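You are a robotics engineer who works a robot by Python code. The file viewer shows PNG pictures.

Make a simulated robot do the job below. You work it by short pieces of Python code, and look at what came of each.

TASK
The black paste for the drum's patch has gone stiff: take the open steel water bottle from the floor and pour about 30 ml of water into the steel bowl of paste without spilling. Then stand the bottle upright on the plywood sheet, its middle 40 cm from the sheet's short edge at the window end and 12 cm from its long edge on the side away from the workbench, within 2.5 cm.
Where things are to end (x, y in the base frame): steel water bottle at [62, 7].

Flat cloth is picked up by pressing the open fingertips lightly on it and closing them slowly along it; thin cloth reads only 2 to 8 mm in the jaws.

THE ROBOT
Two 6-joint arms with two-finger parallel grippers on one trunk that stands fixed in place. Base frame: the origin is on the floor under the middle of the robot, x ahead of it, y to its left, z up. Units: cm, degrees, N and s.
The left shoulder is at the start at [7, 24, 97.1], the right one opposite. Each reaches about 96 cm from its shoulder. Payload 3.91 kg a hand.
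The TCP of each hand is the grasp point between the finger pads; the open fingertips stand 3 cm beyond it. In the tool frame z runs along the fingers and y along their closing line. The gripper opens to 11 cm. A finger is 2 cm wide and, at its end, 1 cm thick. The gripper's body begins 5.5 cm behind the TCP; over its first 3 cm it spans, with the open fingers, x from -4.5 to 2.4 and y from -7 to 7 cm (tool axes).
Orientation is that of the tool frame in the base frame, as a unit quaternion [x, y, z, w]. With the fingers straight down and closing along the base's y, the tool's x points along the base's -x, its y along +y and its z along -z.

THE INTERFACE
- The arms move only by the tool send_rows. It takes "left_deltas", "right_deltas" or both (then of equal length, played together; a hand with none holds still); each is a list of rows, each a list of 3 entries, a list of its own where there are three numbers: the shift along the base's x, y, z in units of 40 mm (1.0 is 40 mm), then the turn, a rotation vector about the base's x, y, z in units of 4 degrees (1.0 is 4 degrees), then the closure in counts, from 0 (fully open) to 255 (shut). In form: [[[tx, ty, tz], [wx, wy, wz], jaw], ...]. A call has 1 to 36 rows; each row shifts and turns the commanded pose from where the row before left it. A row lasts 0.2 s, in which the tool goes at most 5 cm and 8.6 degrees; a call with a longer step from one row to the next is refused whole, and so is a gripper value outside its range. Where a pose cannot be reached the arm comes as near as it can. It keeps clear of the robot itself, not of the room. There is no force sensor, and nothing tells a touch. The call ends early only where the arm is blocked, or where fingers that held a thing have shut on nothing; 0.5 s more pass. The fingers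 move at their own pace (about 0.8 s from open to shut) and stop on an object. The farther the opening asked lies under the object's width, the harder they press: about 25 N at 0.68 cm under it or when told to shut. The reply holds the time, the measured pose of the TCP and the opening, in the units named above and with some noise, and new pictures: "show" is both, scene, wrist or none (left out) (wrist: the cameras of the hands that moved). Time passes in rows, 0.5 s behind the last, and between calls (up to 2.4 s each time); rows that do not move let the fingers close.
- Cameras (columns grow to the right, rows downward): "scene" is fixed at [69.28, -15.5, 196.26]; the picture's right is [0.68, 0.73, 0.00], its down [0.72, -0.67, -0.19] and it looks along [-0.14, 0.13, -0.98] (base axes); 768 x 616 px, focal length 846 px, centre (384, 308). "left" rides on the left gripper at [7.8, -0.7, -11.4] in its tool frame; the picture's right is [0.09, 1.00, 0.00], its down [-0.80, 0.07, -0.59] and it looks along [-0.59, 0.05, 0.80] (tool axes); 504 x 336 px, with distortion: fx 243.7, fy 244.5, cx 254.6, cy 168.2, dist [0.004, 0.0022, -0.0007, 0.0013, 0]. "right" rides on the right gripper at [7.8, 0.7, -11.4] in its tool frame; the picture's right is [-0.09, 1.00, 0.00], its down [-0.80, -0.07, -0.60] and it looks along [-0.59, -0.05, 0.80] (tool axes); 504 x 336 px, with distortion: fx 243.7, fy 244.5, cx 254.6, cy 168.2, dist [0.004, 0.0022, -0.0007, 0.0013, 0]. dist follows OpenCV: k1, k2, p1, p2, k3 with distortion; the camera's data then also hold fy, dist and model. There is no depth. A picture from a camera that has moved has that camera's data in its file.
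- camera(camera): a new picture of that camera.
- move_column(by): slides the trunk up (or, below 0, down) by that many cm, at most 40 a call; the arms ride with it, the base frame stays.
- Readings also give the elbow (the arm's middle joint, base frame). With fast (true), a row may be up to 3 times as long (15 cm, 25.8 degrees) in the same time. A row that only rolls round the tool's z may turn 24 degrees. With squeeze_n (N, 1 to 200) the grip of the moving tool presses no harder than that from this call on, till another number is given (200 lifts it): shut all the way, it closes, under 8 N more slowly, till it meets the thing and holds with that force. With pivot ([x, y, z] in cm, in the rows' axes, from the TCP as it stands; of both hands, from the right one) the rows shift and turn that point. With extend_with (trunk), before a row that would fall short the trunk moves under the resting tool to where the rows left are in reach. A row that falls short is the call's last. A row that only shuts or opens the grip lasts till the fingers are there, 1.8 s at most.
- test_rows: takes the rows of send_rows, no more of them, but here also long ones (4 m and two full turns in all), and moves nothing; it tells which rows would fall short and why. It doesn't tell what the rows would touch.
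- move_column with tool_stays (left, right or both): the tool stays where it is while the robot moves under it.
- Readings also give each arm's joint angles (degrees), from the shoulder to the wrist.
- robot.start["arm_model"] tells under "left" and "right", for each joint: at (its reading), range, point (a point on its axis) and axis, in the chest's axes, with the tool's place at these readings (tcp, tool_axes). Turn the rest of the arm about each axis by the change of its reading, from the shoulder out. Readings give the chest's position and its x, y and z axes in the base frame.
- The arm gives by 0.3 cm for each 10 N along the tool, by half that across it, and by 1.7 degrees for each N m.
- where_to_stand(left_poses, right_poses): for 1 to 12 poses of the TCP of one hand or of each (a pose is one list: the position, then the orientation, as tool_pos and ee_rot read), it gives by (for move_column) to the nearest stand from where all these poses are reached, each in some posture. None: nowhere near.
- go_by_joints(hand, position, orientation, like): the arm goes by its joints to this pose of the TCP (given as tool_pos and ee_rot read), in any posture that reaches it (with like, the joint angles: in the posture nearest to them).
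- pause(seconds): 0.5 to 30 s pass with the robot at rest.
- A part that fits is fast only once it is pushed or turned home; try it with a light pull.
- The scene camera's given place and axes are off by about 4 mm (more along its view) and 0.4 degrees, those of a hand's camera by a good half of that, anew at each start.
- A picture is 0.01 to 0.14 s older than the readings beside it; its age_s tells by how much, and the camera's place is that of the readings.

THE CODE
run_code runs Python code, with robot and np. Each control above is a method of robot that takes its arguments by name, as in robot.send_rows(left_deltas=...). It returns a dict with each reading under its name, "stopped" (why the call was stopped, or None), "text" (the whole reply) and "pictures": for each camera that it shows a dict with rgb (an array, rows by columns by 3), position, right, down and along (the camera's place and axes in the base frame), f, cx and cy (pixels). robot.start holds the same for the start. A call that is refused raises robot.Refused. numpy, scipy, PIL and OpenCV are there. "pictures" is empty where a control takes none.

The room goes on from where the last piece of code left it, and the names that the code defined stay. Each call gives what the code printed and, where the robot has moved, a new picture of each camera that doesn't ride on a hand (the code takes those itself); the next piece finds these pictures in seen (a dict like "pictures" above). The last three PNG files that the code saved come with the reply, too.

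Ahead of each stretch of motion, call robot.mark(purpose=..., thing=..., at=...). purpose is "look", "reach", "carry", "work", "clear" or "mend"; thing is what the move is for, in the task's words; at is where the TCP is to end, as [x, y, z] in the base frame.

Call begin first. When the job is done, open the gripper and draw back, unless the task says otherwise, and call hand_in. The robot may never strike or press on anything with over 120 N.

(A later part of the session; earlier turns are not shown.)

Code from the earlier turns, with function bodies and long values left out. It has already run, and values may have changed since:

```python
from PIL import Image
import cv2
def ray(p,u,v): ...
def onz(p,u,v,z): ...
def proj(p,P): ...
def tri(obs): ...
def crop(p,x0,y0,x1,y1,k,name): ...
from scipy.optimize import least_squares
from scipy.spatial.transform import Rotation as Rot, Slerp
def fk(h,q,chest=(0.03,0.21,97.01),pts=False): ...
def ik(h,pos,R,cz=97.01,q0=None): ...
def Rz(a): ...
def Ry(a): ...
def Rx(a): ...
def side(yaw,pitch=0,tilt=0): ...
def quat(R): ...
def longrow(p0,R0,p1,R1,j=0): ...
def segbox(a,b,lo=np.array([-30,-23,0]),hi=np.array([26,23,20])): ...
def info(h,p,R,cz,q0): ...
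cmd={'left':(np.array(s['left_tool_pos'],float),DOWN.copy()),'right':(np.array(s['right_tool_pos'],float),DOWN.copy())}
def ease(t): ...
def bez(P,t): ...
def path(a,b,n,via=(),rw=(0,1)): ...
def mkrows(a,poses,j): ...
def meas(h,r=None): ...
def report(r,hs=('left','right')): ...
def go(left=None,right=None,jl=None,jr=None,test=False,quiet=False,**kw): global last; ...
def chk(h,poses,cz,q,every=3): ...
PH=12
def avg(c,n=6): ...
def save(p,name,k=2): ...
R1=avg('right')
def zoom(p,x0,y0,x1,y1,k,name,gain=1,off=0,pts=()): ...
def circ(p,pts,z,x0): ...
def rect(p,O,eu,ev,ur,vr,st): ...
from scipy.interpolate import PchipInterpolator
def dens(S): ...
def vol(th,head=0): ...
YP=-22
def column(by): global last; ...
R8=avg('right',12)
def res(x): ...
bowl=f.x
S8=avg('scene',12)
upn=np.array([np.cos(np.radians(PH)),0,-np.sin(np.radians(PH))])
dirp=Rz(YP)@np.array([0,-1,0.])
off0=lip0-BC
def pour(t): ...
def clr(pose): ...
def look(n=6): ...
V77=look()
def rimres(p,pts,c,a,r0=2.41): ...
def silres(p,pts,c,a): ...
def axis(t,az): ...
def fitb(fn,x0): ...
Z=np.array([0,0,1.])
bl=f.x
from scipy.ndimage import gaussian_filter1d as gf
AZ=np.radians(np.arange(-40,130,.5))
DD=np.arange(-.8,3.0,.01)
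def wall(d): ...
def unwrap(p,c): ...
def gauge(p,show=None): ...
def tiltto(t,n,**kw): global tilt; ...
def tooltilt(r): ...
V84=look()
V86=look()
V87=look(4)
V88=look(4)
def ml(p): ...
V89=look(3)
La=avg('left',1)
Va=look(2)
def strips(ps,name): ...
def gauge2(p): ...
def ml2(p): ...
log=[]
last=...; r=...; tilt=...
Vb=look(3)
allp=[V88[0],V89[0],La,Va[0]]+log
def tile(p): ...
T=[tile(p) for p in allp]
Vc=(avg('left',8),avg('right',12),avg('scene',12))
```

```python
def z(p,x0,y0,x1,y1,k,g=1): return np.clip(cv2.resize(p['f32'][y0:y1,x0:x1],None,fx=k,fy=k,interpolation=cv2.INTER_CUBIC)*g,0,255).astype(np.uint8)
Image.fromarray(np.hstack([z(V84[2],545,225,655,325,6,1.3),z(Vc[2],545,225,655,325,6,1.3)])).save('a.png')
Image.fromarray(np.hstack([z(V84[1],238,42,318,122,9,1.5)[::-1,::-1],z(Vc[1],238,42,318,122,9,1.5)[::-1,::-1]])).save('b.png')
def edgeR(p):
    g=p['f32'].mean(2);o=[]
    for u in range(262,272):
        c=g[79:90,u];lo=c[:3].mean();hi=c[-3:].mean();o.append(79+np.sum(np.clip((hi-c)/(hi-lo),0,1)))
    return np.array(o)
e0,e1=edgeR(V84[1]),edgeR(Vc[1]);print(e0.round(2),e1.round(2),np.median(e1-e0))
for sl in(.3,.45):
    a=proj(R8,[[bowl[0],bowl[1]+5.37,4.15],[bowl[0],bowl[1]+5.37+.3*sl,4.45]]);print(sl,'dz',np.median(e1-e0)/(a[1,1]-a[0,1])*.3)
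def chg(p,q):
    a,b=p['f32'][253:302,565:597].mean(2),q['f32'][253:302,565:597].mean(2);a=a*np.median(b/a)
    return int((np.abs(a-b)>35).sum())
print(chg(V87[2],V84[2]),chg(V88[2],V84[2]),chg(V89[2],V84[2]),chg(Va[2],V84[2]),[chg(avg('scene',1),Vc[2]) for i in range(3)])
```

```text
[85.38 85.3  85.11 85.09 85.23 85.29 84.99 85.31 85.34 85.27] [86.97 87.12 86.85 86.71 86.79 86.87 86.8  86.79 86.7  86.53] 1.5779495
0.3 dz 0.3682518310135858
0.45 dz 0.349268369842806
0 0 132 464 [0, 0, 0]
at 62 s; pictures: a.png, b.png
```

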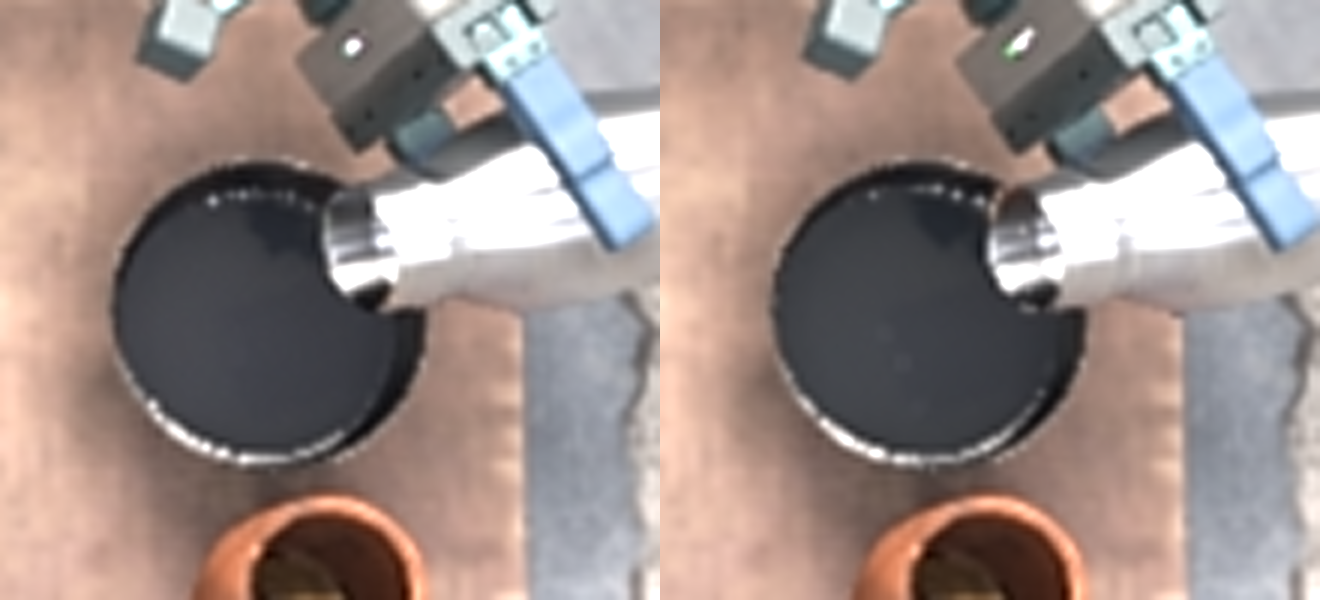

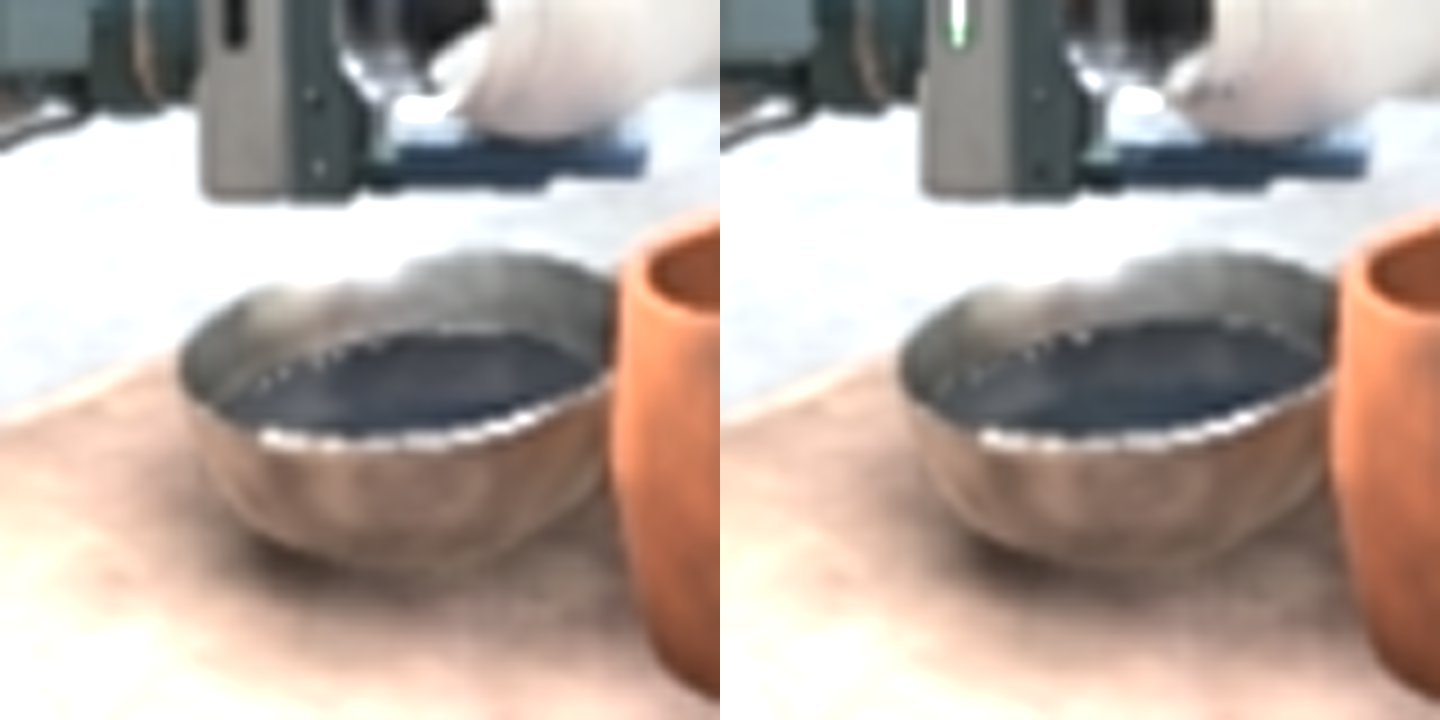

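```python
def extract(p,d0):
    U=unwrap(p,bl);g=U.mean(2);rim=[];men=[];top=[]
    for a0 in np.arange(-12,112,3.):
        m=(np.degrees(AZ)>=a0-1.5)&(np.degrees(AZ)<=a0+1.5)
        gg=g[:,m].mean(1);a=np.radians(a0)
        def uv(d): return proj(p,[bl[0]+wall(np.array(d))*np.cos(a),bl[1]+wall(np.array(d))*np.sin(a),bl[2]-d])[0]
        d=gf(gg,3,order=1)
        if g[np.abs(DD)<.3][:,m].min()>3: rim.append(uv(DD[np.argmax(-d*(np.abs(DD)<.25))]))
        w=np.abs(DD-d0)<.2
        if g[w][:,m].min()>3:
            rid=-gf(gg,4,order=2)*w
            if rid.max()>.25: men.append((a0,*uv(DD[np.argmax(rid)])))
    return np.array(rim),np.array(men)
outs=[]
for nm,p,d0 in[('77',V77[0],2.12),('84',V84[0],2.1),('86',V86[0],2.05),('after b',Vb[0],1.85),('after c',Vc[0],1.85)]:
    rim,men=extract(p,d0);men=men[(men[:,0]<12)|(men[:,0]>68)]
    f=least_squares(lambda x:rimres(p,rim,x[:3],Z,6.0)+rimres(p,men[:,1:],np.r_[x[:2],x[2]-x[3]],Z,x[4]),[69,49,5.6,2,5.4],loss='soft_l1',f_scale=.02);print(nm,f.x.round(3),len(rim),len(men),np.std(f.fun).round(3))
# plain edge where no highlight lies
for p in(V77[0],V84[0],Vc[0]):
    g=unwrap(p,bl).mean(2);m=(np.degrees(AZ)>=36)&(np.degrees(AZ)<52);d=gf(g[:,m].mean(1),2.5,order=1)
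    print(DD[np.argmax(-d*(np.abs(DD)<.3))].round(2),DD[np.argmax(-d*(np.abs(DD-1.9)<.3))].round(2))
np.set_printoptions(linewidth=200,suppress=True)
print(V84[1]['f32'].mean(2)[80:91,256:286].round().astype(int));print(Vc[1]['f32'].mean(2)[80:91,256:286].round().astype(int))
```

```text
77 [68.824 49.851  5.657  2.138  5.255] 42 21 0.019
84 [68.642 49.795  5.797  2.158  5.303] 40 18 0.015
86 [68.784 49.855  5.745  2.164  5.294] 40 17 0.026
after b [68.544 49.752  5.872  1.883  5.407] 41 18 0.027
after c [68.568 49.761  5.867  1.876  5.398] 41 18 0.03
0.04 2.03
0.02 2.03
0.02 1.77
[[ 50  50  50  51  53  58  61  61  59  56  54  52  52  52  52  52  52  53  51  49  48  47  46  48  51  57  65  62  60  67]
 [ 49  49  49  49  51  55  58  58  56  54  52  52  50  50  50  50  50  49  47  45  44  44  44  48  57  61  83  72  64  70]
 [ 46  46  46  48  50  53  53  53  52  50  50  49  48  48  47  48  48  45  43  45  46  42  43  60  80  71  90  87  80  82]
 [ 49  45  45  44  48  50  49  48  47  46  45  45  45  46  46  45  43  40  44  59  66  59  63  74  89  95 102  98  91  85]
 [ 67  63  57  49  47  50  58  60  60  57  56  58  63  58  56  54  53  55  64  74  83  94 105 105 100  98  99  95  90  87]
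 [ 69  66  68  71  71  74  86  92  95  94  93  94  99  86  82  87  89  96 100  99  96 100 102  99  92  92  95  95  96  97]
 [ 69  67  69  74  75  76  81  85  88  89  88  88  91  92  97 100 100  99 100  99  96  96  95  92  89  92  99 104 108 111]
 [ 72  71  71  74  74  75  78  83  84  87  91  92  94  95  98  98  98  96  98  98 100 100  96  94  95 101 110 118 122 124]
 [ 74  76  76  76  77  79  83  88  89  92  98 100  99  97  96  96  99 102 103 106 109 111 106 106 109 116 126 133 137 136]
 [ 76  78  80  81  83  86  92  96  96  96  98 101 104 102 102 104 108 114 122 126 128 127 122 120 127 137 146 153 154 150]
 [ 76  80  83  86  87  90  98 101 100  98  97 101 105 108 110 115 121 132 146 151 152 150 146 144 155 166 172 176 174 168]]
[[ 49  49  50  51  54  59  61  60  57  55  55  56  56  54  55  54  55  55  54  53  50  48  48  48  50  54  60  63  62  61]
 [ 49  49  50  50  53  58  61  60  59  56  55  54  52  52  52  52  53  54  52  50  47  46  46  46  47  52  58  64  60  61]
 [ 47  47  48  48  50  56  59  58  56  54  52  51  50  49  49  50  50  51  49  46  44  43  43  44  47  54  59  79  65  60]
 [ 46  46  46  47  48  52  55  55  53  51  49  49  48  47  46  46  47  47  46  43  43  53  50  41  50  66  61  76  78  79]
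 [ 56  49  46  46  46  48  50  50  48  46  46  45  45  44  43  44  46  45  43  41  54  86  79  55  59  79  90  91  88  87]
 [ 76  62  55  58  63  60  49  44  44  44  44  44  44  42  42  50  56  58  58  60  68  81  85  85  85  89  94  93  94  96]
 [ 70  69  69  75  80  76  62  58  61  63  64  64  66  64  68  75  80  83  85  88  91  89  89  88  87  90  97 100 104 106]
 [ 72  72  71  72  73  73  73  76  79  82  84  87  89  90  92  94  93  92  92  94  97  95  91  90  91  97 106 113 117 118]
 [ 73  76  75  74  73  75  80  84  85  87  91  95  95  94  94  95  96  98  99 101 105 105 101 101 104 111 122 130 133 132]
 [ 75  77  78  79  78  80  86  90  89  89  92  96  98  98  98  99 103 109 117 121 124 123 119 118 125 134 144 150 152 148]
 [ 75  78  81  83  83  86  91  95  94  92  92  96 101 103 106 111 118 128 142 148 151 149 145 143 154 166 172 176 174 167]]
at 62 s; pictures: none, as the robot has not moved
```

```python
fd=PchipInterpolator([0,30,60,76,79,82,88,100],[-off0@dirp,6,2.6,1.55,1.5,1.5,1.1,1.1])
print(clr(pour(86)),clr(pour(89.5)))
log2=[]
try:
    r=tiltto(89.4,16,quiet=True);started=False
    for i in range(6):
        Sx=avg('scene',1);c=chg(Sx,Vc[2]);tt=tooltilt(last);log2.append(avg('left',1));print(last['time'],round(tt,2),c)
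        if c>12: started=True;break
        if i==0: last=robot.pause(seconds=0.5)
        else: r=tiltto(tilt+.2,1,quiet=True)
    if started:
        D=max(tt-88.94,0.02);Ts=np.arange(0,4,.05);T=Ts[np.argmin(np.abs(33.5*D*(1-np.exp(-Ts/3))+.5*Ts-4.8))]
        w=T-.6;print('hold',w)
        while w>.3:
            last=robot.pause(seconds=0.5);w-=.57;log2.append(avg('left',1))
finally:
    t0=tilt
    r=go(left=[pour(t0+(82-t0)*k) for k in(.11,.29,.5,.69,.85,.94,.985,1)]);tilt=82
Vd=look(3);print(gauge(Vd[0]))
T=[tile(p) for p in log2][:12];T+=[T[0]*0]*(-len(T)%3)
Image.fromarray(np.vstack([np.hstack(T[i:i+3]) for i in range(0,len(T),3)])).save('c.png')
```

```text
(1.1, 5.1, 6.2) (1.3, 5.0, 6.9)
65.4 89.42 2
66.0 89.46 105
hold 0.2500000000000001
t 68.0 stopped None chest [0.27, 0.22, 58.03]
left [72.77 57.9  11.91] err [-0.02 -0.07  0.01] [-0.15 -0.04 -0.11] w 7.82 [28.8, 30.9, 0.0, 32.0, 143.2, -42.7, -24.7]
[[-0.2  -0.15 -0.1  -0.06  0.03  0.06]
 [ 1.71  1.66  1.63  1.61  1.61  1.71]]
at 68 s; pictures: scene, a.png, b.png, c.png
```

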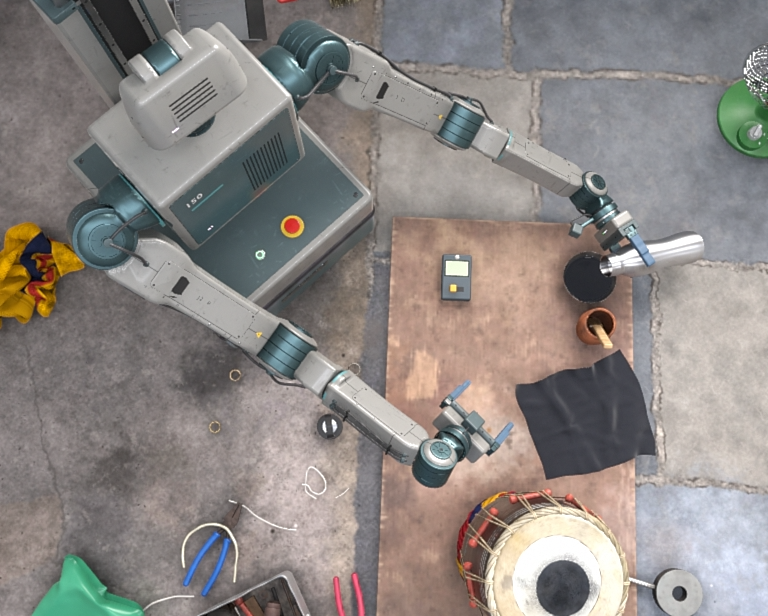

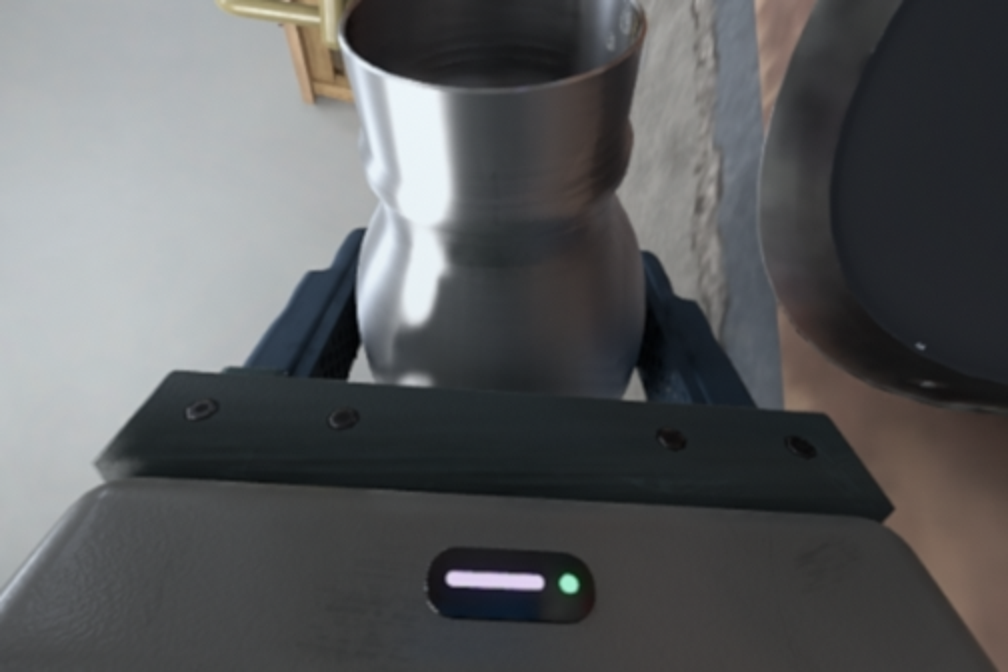

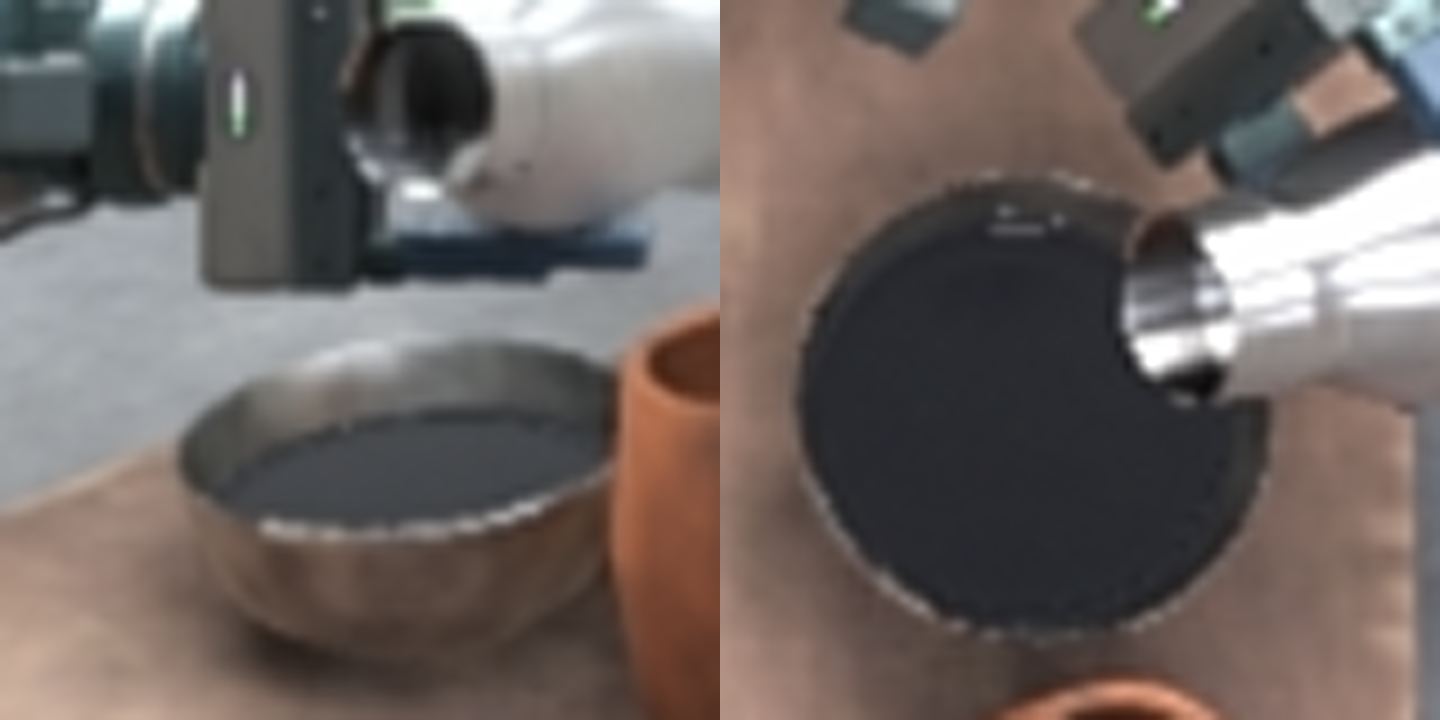

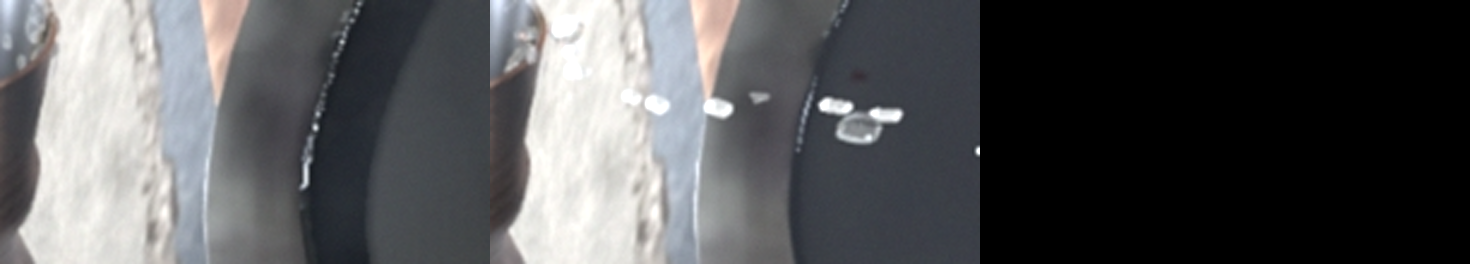

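```python
Ve=look(6);print(gauge(Ve[0]))
strips([V84[0],Vc[0],Ve[0]],'c.png')
def plain(p):
    g=unwrap(p,bl).mean(2);m=(np.degrees(AZ)>=36)&(np.degrees(AZ)<52);d=gf(g[:,m].mean(1),2.5,order=1)
    return (DD[np.argmax(-d*(np.abs(DD-1.8)<.35))]-DD[np.argmax(-d*(np.abs(DD)<.3))]).round(2)
print([plain(p) for p in(V84[0],Vc[0],Vd[0],Ve[0])])
```

```text
[[-0.2  -0.15 -0.1  -0.07  0.02  0.09]
 [ 1.71  1.66  1.63  1.62  1.61  1.65]]
[np.float64(2.01), np.float64(1.75), np.float64(1.69), np.float64(1.68)]
at 69 s; pictures: a.png, b.png, c.png
```

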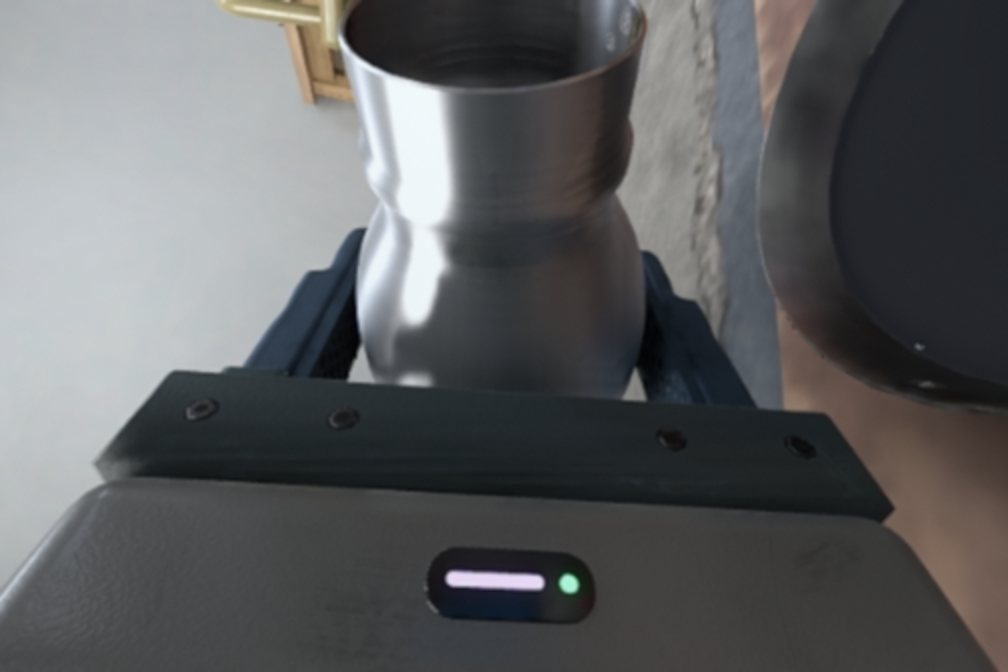

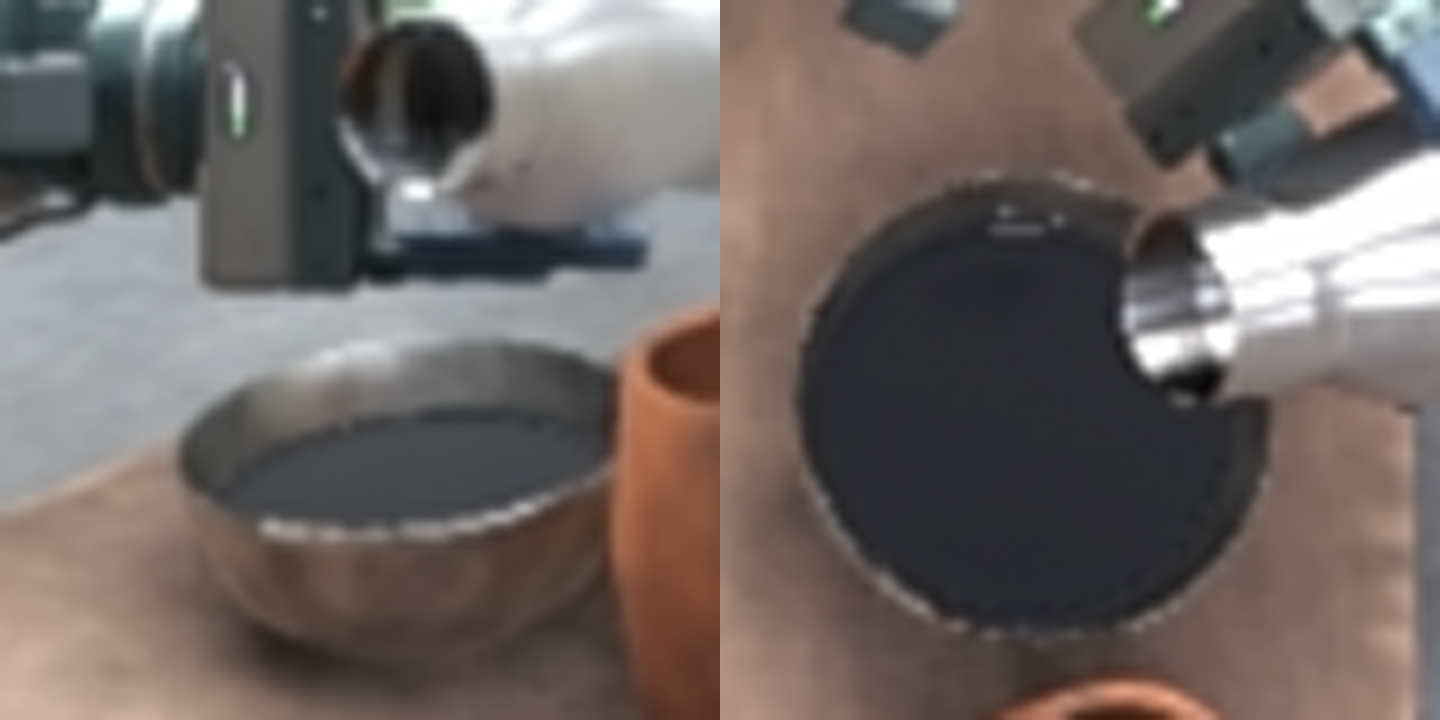

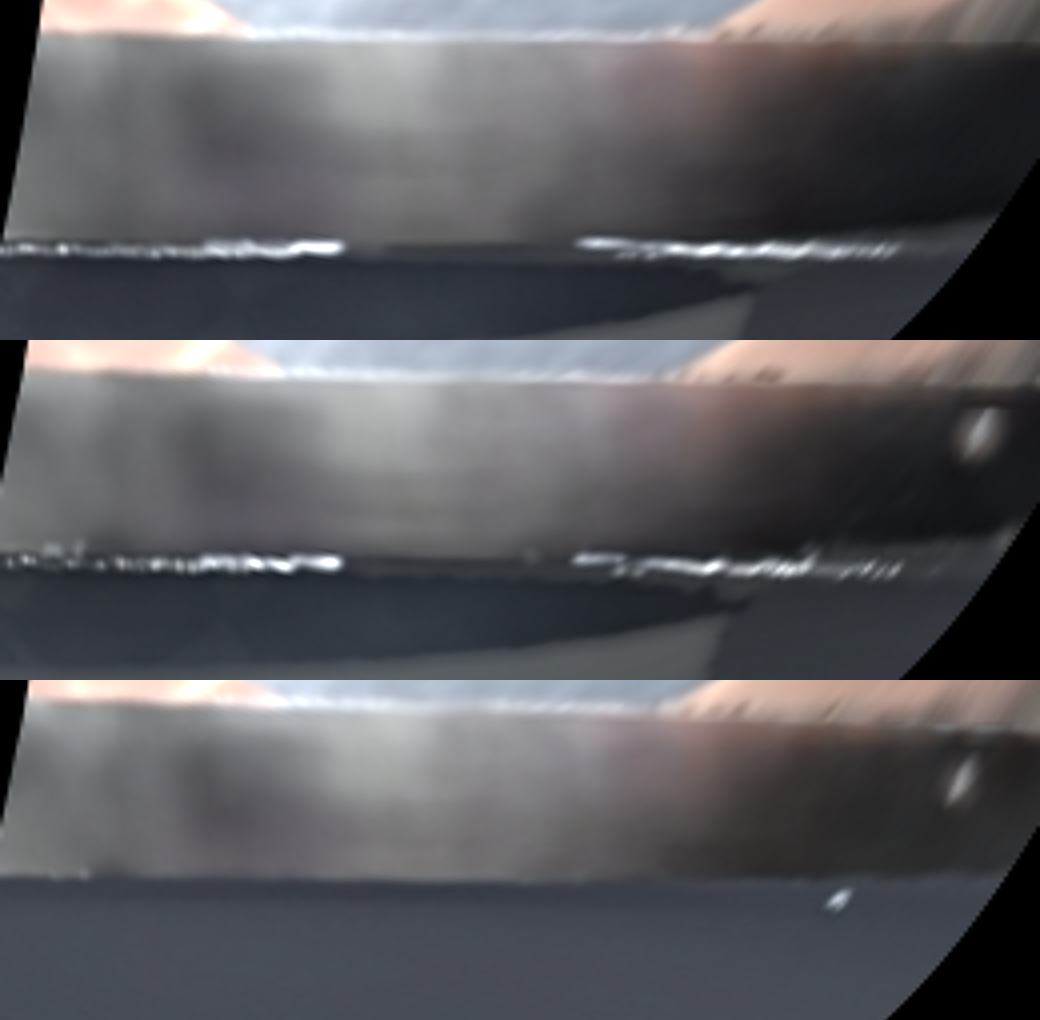

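```python
def upright(yaw,a_t):
    a_t=np.array(a_t)/np.linalg.norm(a_t);v=np.cross(a_t,upn)
    return side(yaw,PH)@Rot.from_rotvec(v/np.linalg.norm(v)*np.arcsin(np.linalg.norm(v))).as_matrix()
a_t=np.array([.95,-.085,-.298])
n=28;PL=[]
dR=side(YP,PH,5).T@upright(YP,a_t)
for i in range(1,n+1):
    k=ease(i/n);p,R=pour(82+(5-82)*k)
    PL.append((p,R@Rot.from_rotvec(Rot.from_matrix(dR).as_rotvec()*ease(k)).as_matrix()))
print(min(clr(x)[0] for x in PL),min(clr(x)[2] for x in PL))
t=go(left=PL,test=True)
if 'every row' in t:
    r=go(left=PL)
    U1=(avg('left',4),avg('right',6),avg('scene',6))
    robot.mark(purpose='carry',thing='steel water bottle',at=[62.4,7,17.3])
    column(21)
    save(U1[0],'a.png',2)
    zoom(U1[1],225,40,335,210,6,'b.png')
    zoom(U1[2],545,190,705,325,7,'c.png')
```

```text
1.1 5.2
every row is in reach
t 74.3 stopped None chest [0.27, 0.23, 58.03]
left [73.61 60.24 24.95] err [-0.1   0.    0.11] [ 0.34  0.   -0.2 ] w 7.82 [29.9, 41.5, 0.0, 52.9, 100.7, -47.1, 101.7]
t 77.5 stopped None chest [0.37, 0.27, 79.03]
left [73.63 60.3  45.82] err [-0.08  0.06 -0.02] [ 0.09  0.05 -0.24] w 7.82 [29.8, 41.5, 0.0, 52.9, 100.9, -47.1, 101.8]
right [73.57  6.83 48.41] err [ 0.07  0.03 -0.09] [0.05 0.03 0.25] w 10.83 [50.3, -14.4, 0.0, 51.3, 40.2, -92.6, -76.4]
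at 77 s; pictures: scene, a.png, b.png, c.png
```

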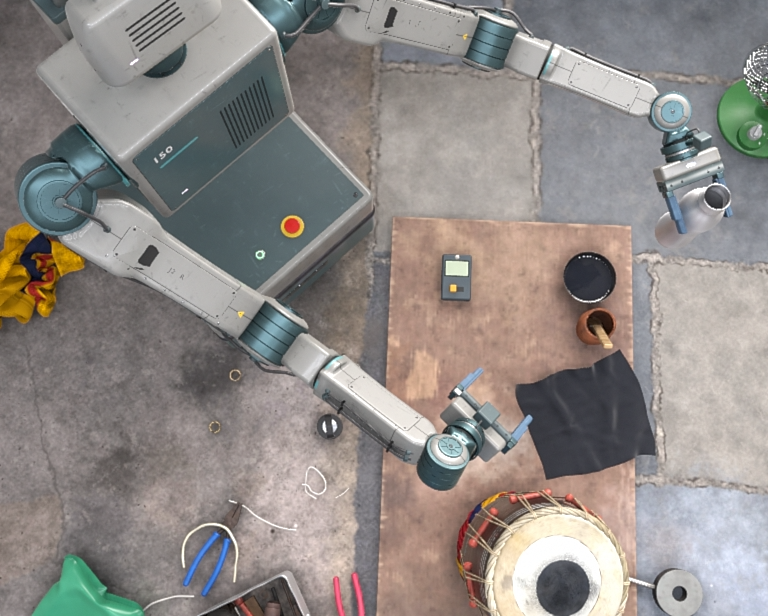

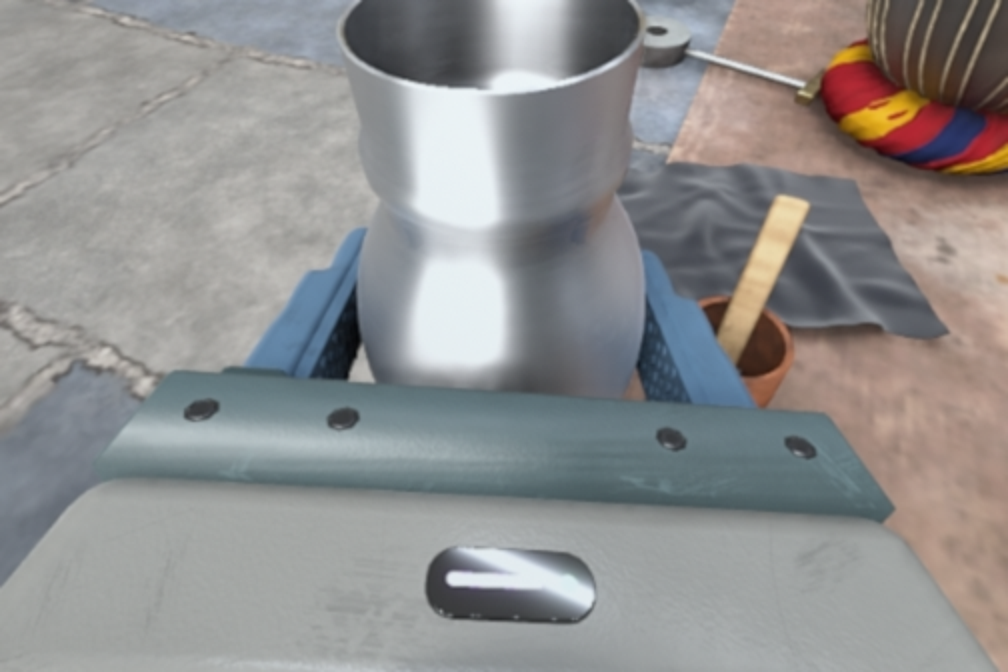

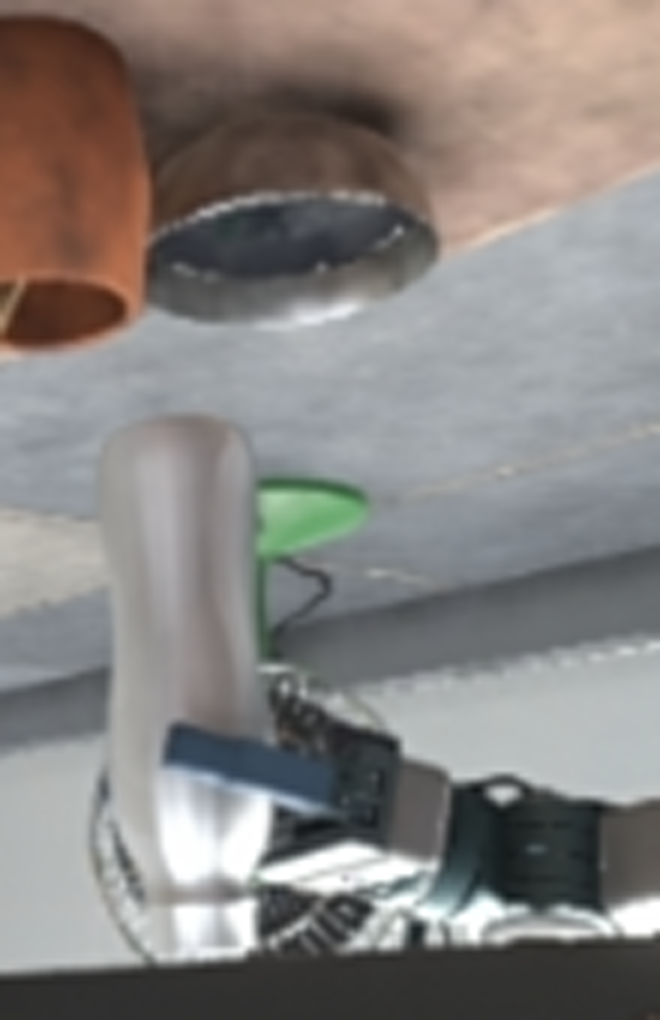

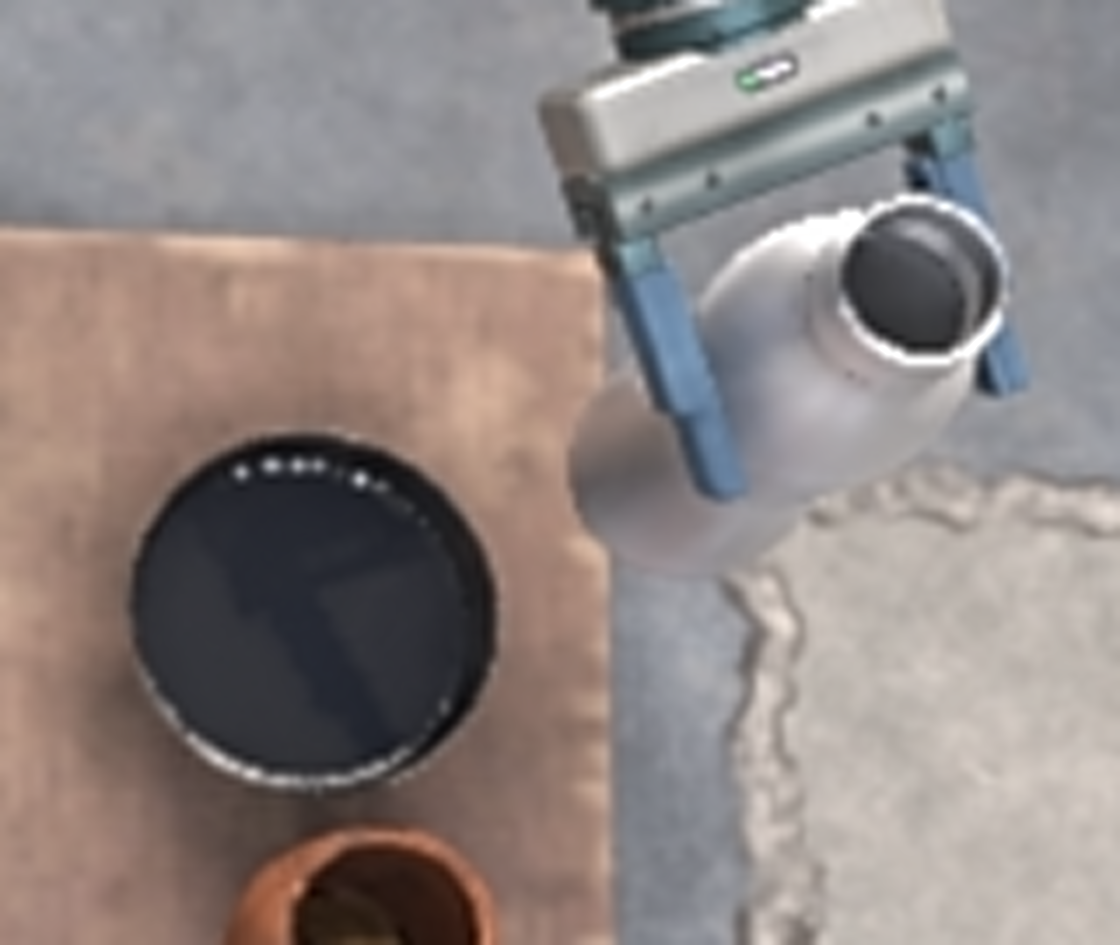

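```python
print(U1[1]['f32'].mean(2)[82:90,256:286].round().astype(int));print(R8['f32'].mean(2)[82:90,256:286].round().astype(int))
p,R=np.array([73.61,60.24,24.95]),Rot.from_rotvec(np.radians([.3,0,-.2])).as_matrix()@cmd['left'][1]
rimSU=np.array([(835,280),(862,218),(920,199),(980,222),(1003,280),(980,338),(920,360),(860,338)])/7+[545,190]
silSU=np.array([(568,460),(590,405),(595,535),(680,577),(770,550),(900,468),(745,250),(800,220)])/7+[545,190]
silRU=np.array([(98,490),(110,440),(175,414),(243,432),(256,490),(256,600),(113,620),(108,750),(272,830)])/6+[225,40]
xu=fitb(lambda x:rimres(U1[2],rimSU,x[:3],axis(*x[3:]))+silres(U1[2],silSU,x[:3],axis(*x[3:]))+silres(U1[1],silRU,x[:3],axis(*x[3:])),[74,60,33,1,100])
print('bottom',xu[:3]-23.9*axis(*xu[3:]))
Image.fromarray(np.hstack([z(R8,230,100,300,205,8),z(U1[1],230,100,300,205,8)])).save('a.png')
Image.fromarray(np.hstack([z(S8,615,200,700,285,8),z(U1[2],615,200,700,285,8)])).save('b.png')
g=R1['f32'].mean(2)
for u in(60,120,200,240): 
    v0=int(154+u*.132);print(u,v0-6,g[v0-6:v0+8,u-2:u+3].mean(1).round())
    e=onz(R1,u,v0+1.5,1.0);print('px per cm',(proj(R1,e)-proj(R1,e-[0,0,1]))[0]@[-.131,.991])
```

```text
[[ 52  53  55  55  57  62  66  65  62  61  59  59  58  58  58  58  58  59  58  54  53  51  50  49  51  56  57  56  60  63]
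 [ 54  50  52  53  54  58  62  62  59  57  57  57  56  56  55  55  56  55  55  52  50  52  66  56  48  53  56  58  77  80]
 [ 80  64  55  56  57  56  58  58  56  55  55  55  55  54  54  53  53  52  51  49  52  71 111  85  62  73  88  92  91  90]
 [103  94  76  84  84  72  63  59  55  53  55  55  55  54  57  60  62  60  60  62  72  86 100  88  86  90  97  98  98  99]
 [ 83  80  81  95  94  84  75  69  67  65  66  69  71  72  78  85  88  85  84  87  90  92  90  88  89  93 101 106 108 110]
 [ 81  81  79  82  80  78  77  78  79  81  83  87  90  90  94  96  97  95  93  94  97  96  93  92  95 102 112 120 123 125]
 [ 84  85  82  81  79  80  83  85  85  86  92  96  97  95  96  96  99 101 101 103 107 107 103 104 110 120 132 140 142 141]
 [ 86  87  87  86  84  85  90  92  91  91  93  98 101 100 102 104 107 114 121 126 128 127 125 125 135 148 159 166 166 161]]
[[ 57  51  49  49  49  52  55  56  55  55  56  55  55  55  54  53  51  55  75  56  46  69 110  91  78  90  94 100  91  86]
 [ 79  63  59  75  85  75  59  52  52  52  52  51  51  51  54  55  57  83 131  91  64  81 102 103 103 105 107 100  91  86]
 [ 78  72  83 130 159 138  92  61  54  55  54  53  53  58  72  81  91  92  99  95  99 107 108 107 102  99  99  94  90  89]
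 [ 76  73  76  91 100  95  86  82  82  83  81  81  85  92 105 108 106 104 102 103 103 103 102  97  92  93  98 100 101 104]
 [ 79  77  76  77  76  78  80  83  85  87  86  88  93  98 104 107 106 102 101 101 101 100  96  93  94 100 108 115 118 120]
 [ 84  82  80  80  79  79  81  83  85  86  90  94  96  97 100 102 103 103 102 104 107 108 104 103 107 115 125 134 135 135]
 [ 86  86  85  85  82  84  88  90  90  91  96 100 100  99 101 103 107 112 115 118 122 122 119 120 127 137 148 155 156 152]
 [ 87  88  90  90  89  91  96  99  97  96  99 104 108 108 111 114 120 130 140 144 145 144 140 141 154 168 177 181 179 170]]
[ 74.11  59.28  33.61  -1.55 130.76] rms 0.192 tool: rim [ 8.53 -0.09 -1.83] axis [ 0.958 -0.078 -0.277] bulge [0.68 0.55 0.44]
bottom [73.68204611 59.77382986  9.71837194]
60 155 [105.  99.  95.  86.  77.  56.  30.  55. 120. 154. 153. 149. 147. 142.]
px per cm 3.0263209301526133
120 163 [120. 115. 112. 108.  98.  67.  37.  62. 125. 158. 156. 151. 148. 149.]
px per cm 2.9519785359470334
200 174 [126. 122. 114. 106.  93.  56.  43. 109. 186. 189. 177. 171. 169. 166.]
px per cm 2.8586620506957057
240 179 [129. 129. 127. 123. 111.  74.  34.  85. 186. 215. 212. 203. 189. 177.]
px per cm 2.8101714196149015
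at 77 s; pictures: a.png, b.png
```

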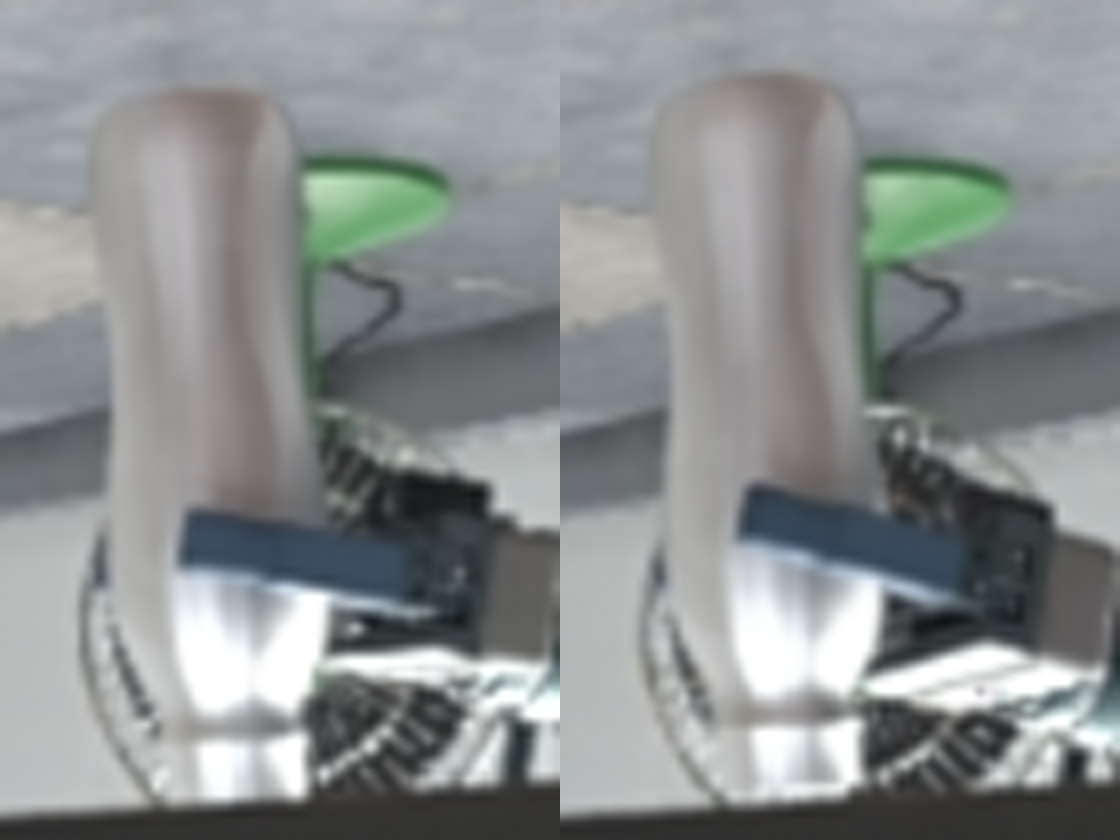

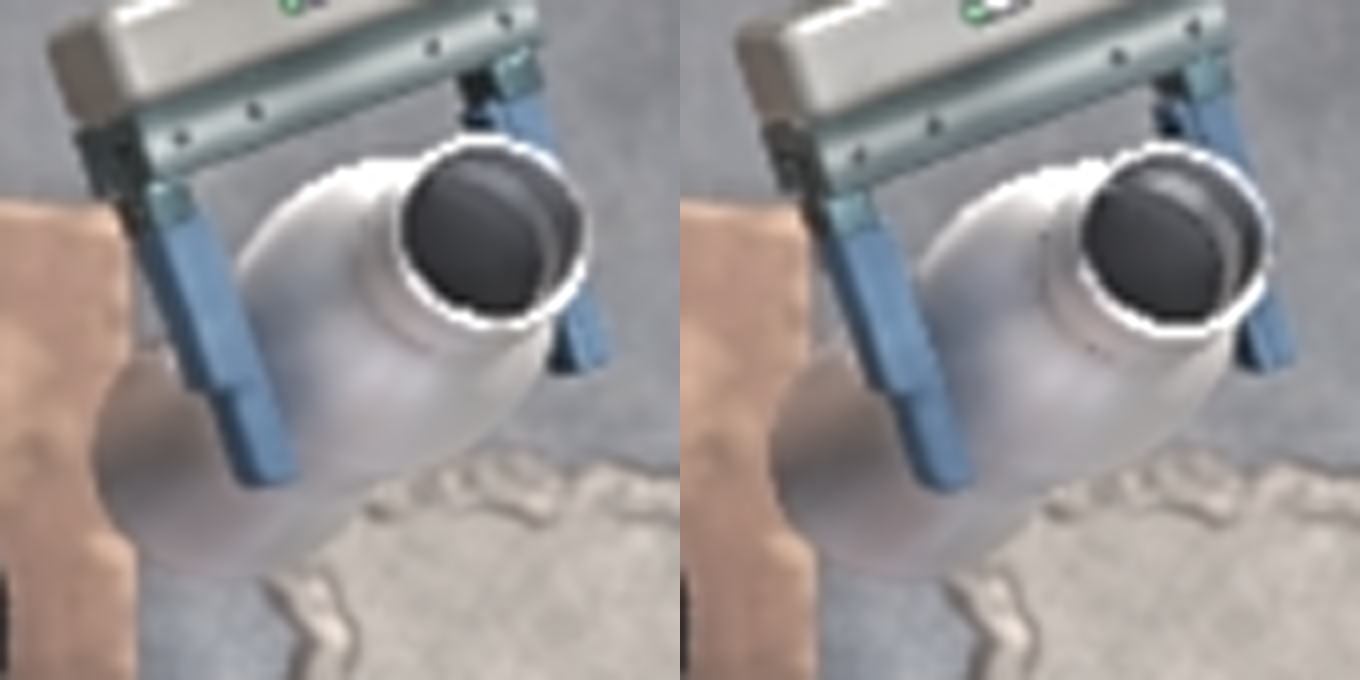

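```python
RP=upright(-55,a_t)
hz=RP[:,2].copy();hz[2]=0;hz/=np.linalg.norm(hz)
T=np.array([62.5,7,0])-.35*hz
PL=path(cmd['left'],(T+[0,0,17.7],RP),36,via=[np.array([68,35,40.]),T+[0,0,27]],rw=(0,.85))
q=chk('left',PL,79,last['left_joint angles'],4)
print(min(clr(x)[0] for x in PL),min(clr(x)[1] for x in PL))
t=go(left=PL,test=True)
back=(T-13*hz+[0,0,22],RP)
t2=go(left=PL[1::2]+[(T+[0,0,16.8],RP)]+path((T+[0,0,16.8],RP),back,6),test=True)
if 'every row' in t and 'every row' in t2:
    robot.mark(purpose='carry',thing='steel water bottle',at=(T+[0,0,17]).tolist())
    r=go(left=PL)
    W0=avg('left',3);save(W0,'a.png')
```

```text
3 [73. 58. 45.] [ 27.  40.   0.  56. 100. -46. 103.] 0.0 elb [23. 51. 52.] base 42.4
  7 [72. 51. 43.] [ 21.  37.   0.  67.  96. -44. 107.] 0.0 elb [21. 49. 49.] base 39.1
  11 [69. 41. 40.] [ 16.  30.   0.  76.  90. -44. 109.] 0.0 elb [18. 45. 45.] base 33.5
  15 [67. 30. 36.] [ 12.  20.   0.  80.  82. -46. 106.] 0.0 elb [17. 38. 42.] base 26.4
  19 [65. 20. 30.] [ 10.   9.   0.  77.  78. -48.  98.] 0.0 elb [16. 31. 40.] base 20.3
  23 [63. 12. 25.] [ 11.   2.   0.  70.  78. -50.  87.] 0.0 elb [16. 26. 39.] base 16.8
  27 [63.  9. 21.] [ 13.  -1.   0.  60.  80. -50.  77.] 0.0 elb [18. 23. 40.] base 15.5
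  31 [62.  7. 19.] [ 14.  -2.   0.  53.  84. -49.  70.] 0.0 elb [19. 23. 40.] base 15.0
  35 [62.  7. 18.] [ 15.  -2.   0.  50.  86. -49.  67.] 0.0 elb [20. 23. 40.] base 14.8
16.0 12.1
every row is in reach
every row is in reach
t 85.7 stopped None chest [0.25, 0.04, 79.05]
left [62.21  7.27 17.73] err [-0.08 -0.01  0.03] [ 0.26  0.15 -0.07] w 7.82 [14.5, -1.9, 0.0, 51.9, 84.8, -49.1, 68.3]
at 86 s; pictures: scene, a.png
```

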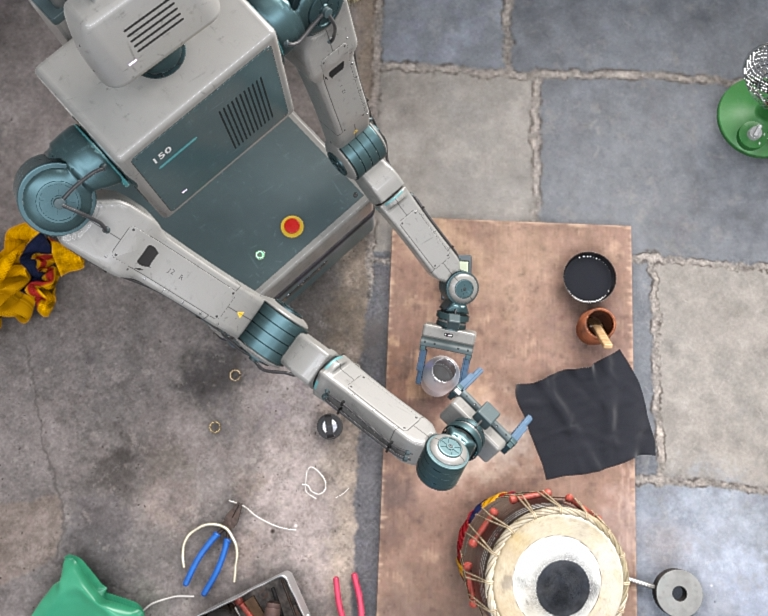

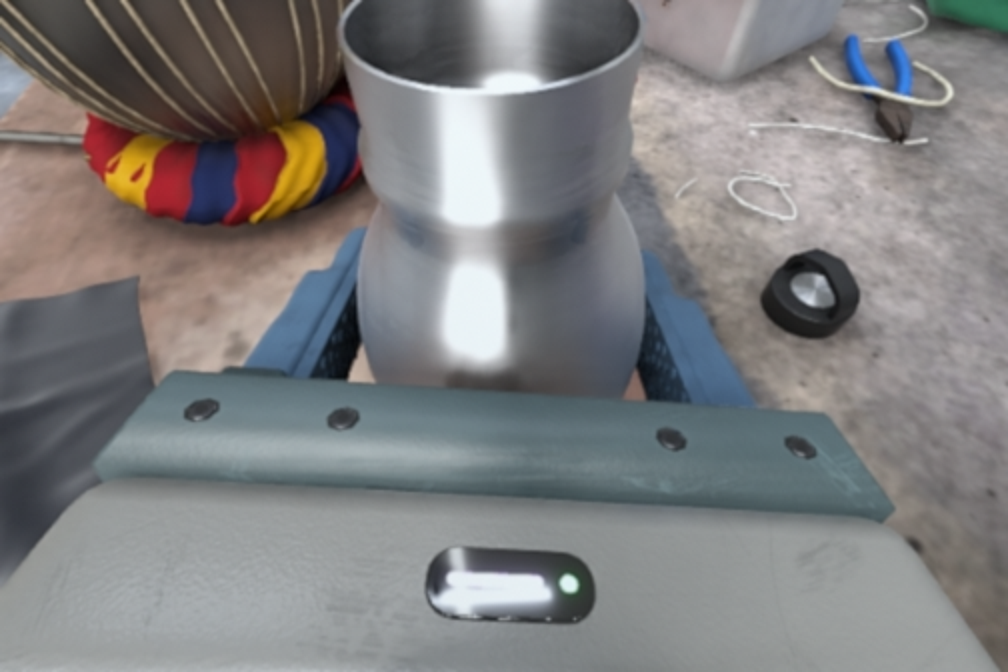

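```python
r=go(left=path(cmd['left'],(T+[0,0,16.8],RP),5))
W1=avg('left',3);save(W1,'a.png')
print(cv2.phaseCorrelate(W0['f32'][0:64,175:320].mean(2),W1['f32'][0:64,175:320].mean(2)))
Image.fromarray(np.vstack([z(W0,150,0,350,70,6),z(W1,150,0,350,70,6)])).save('b.png')
```

```text
t 87.1 stopped None chest [0.24, 0.07, 79.07]
left [62.25  7.28 17.13] err [-0.04 -0.    0.33] [ 0.08 -0.04  0.02] w 7.82 [15.2, -1.8, 0.0, 49.6, 86.5, -49.2, 66.1]
((0.03337236578950353, -0.9249140344083244), 1.0414198756217956)
at 87 s; pictures: scene, a.png, b.png
```

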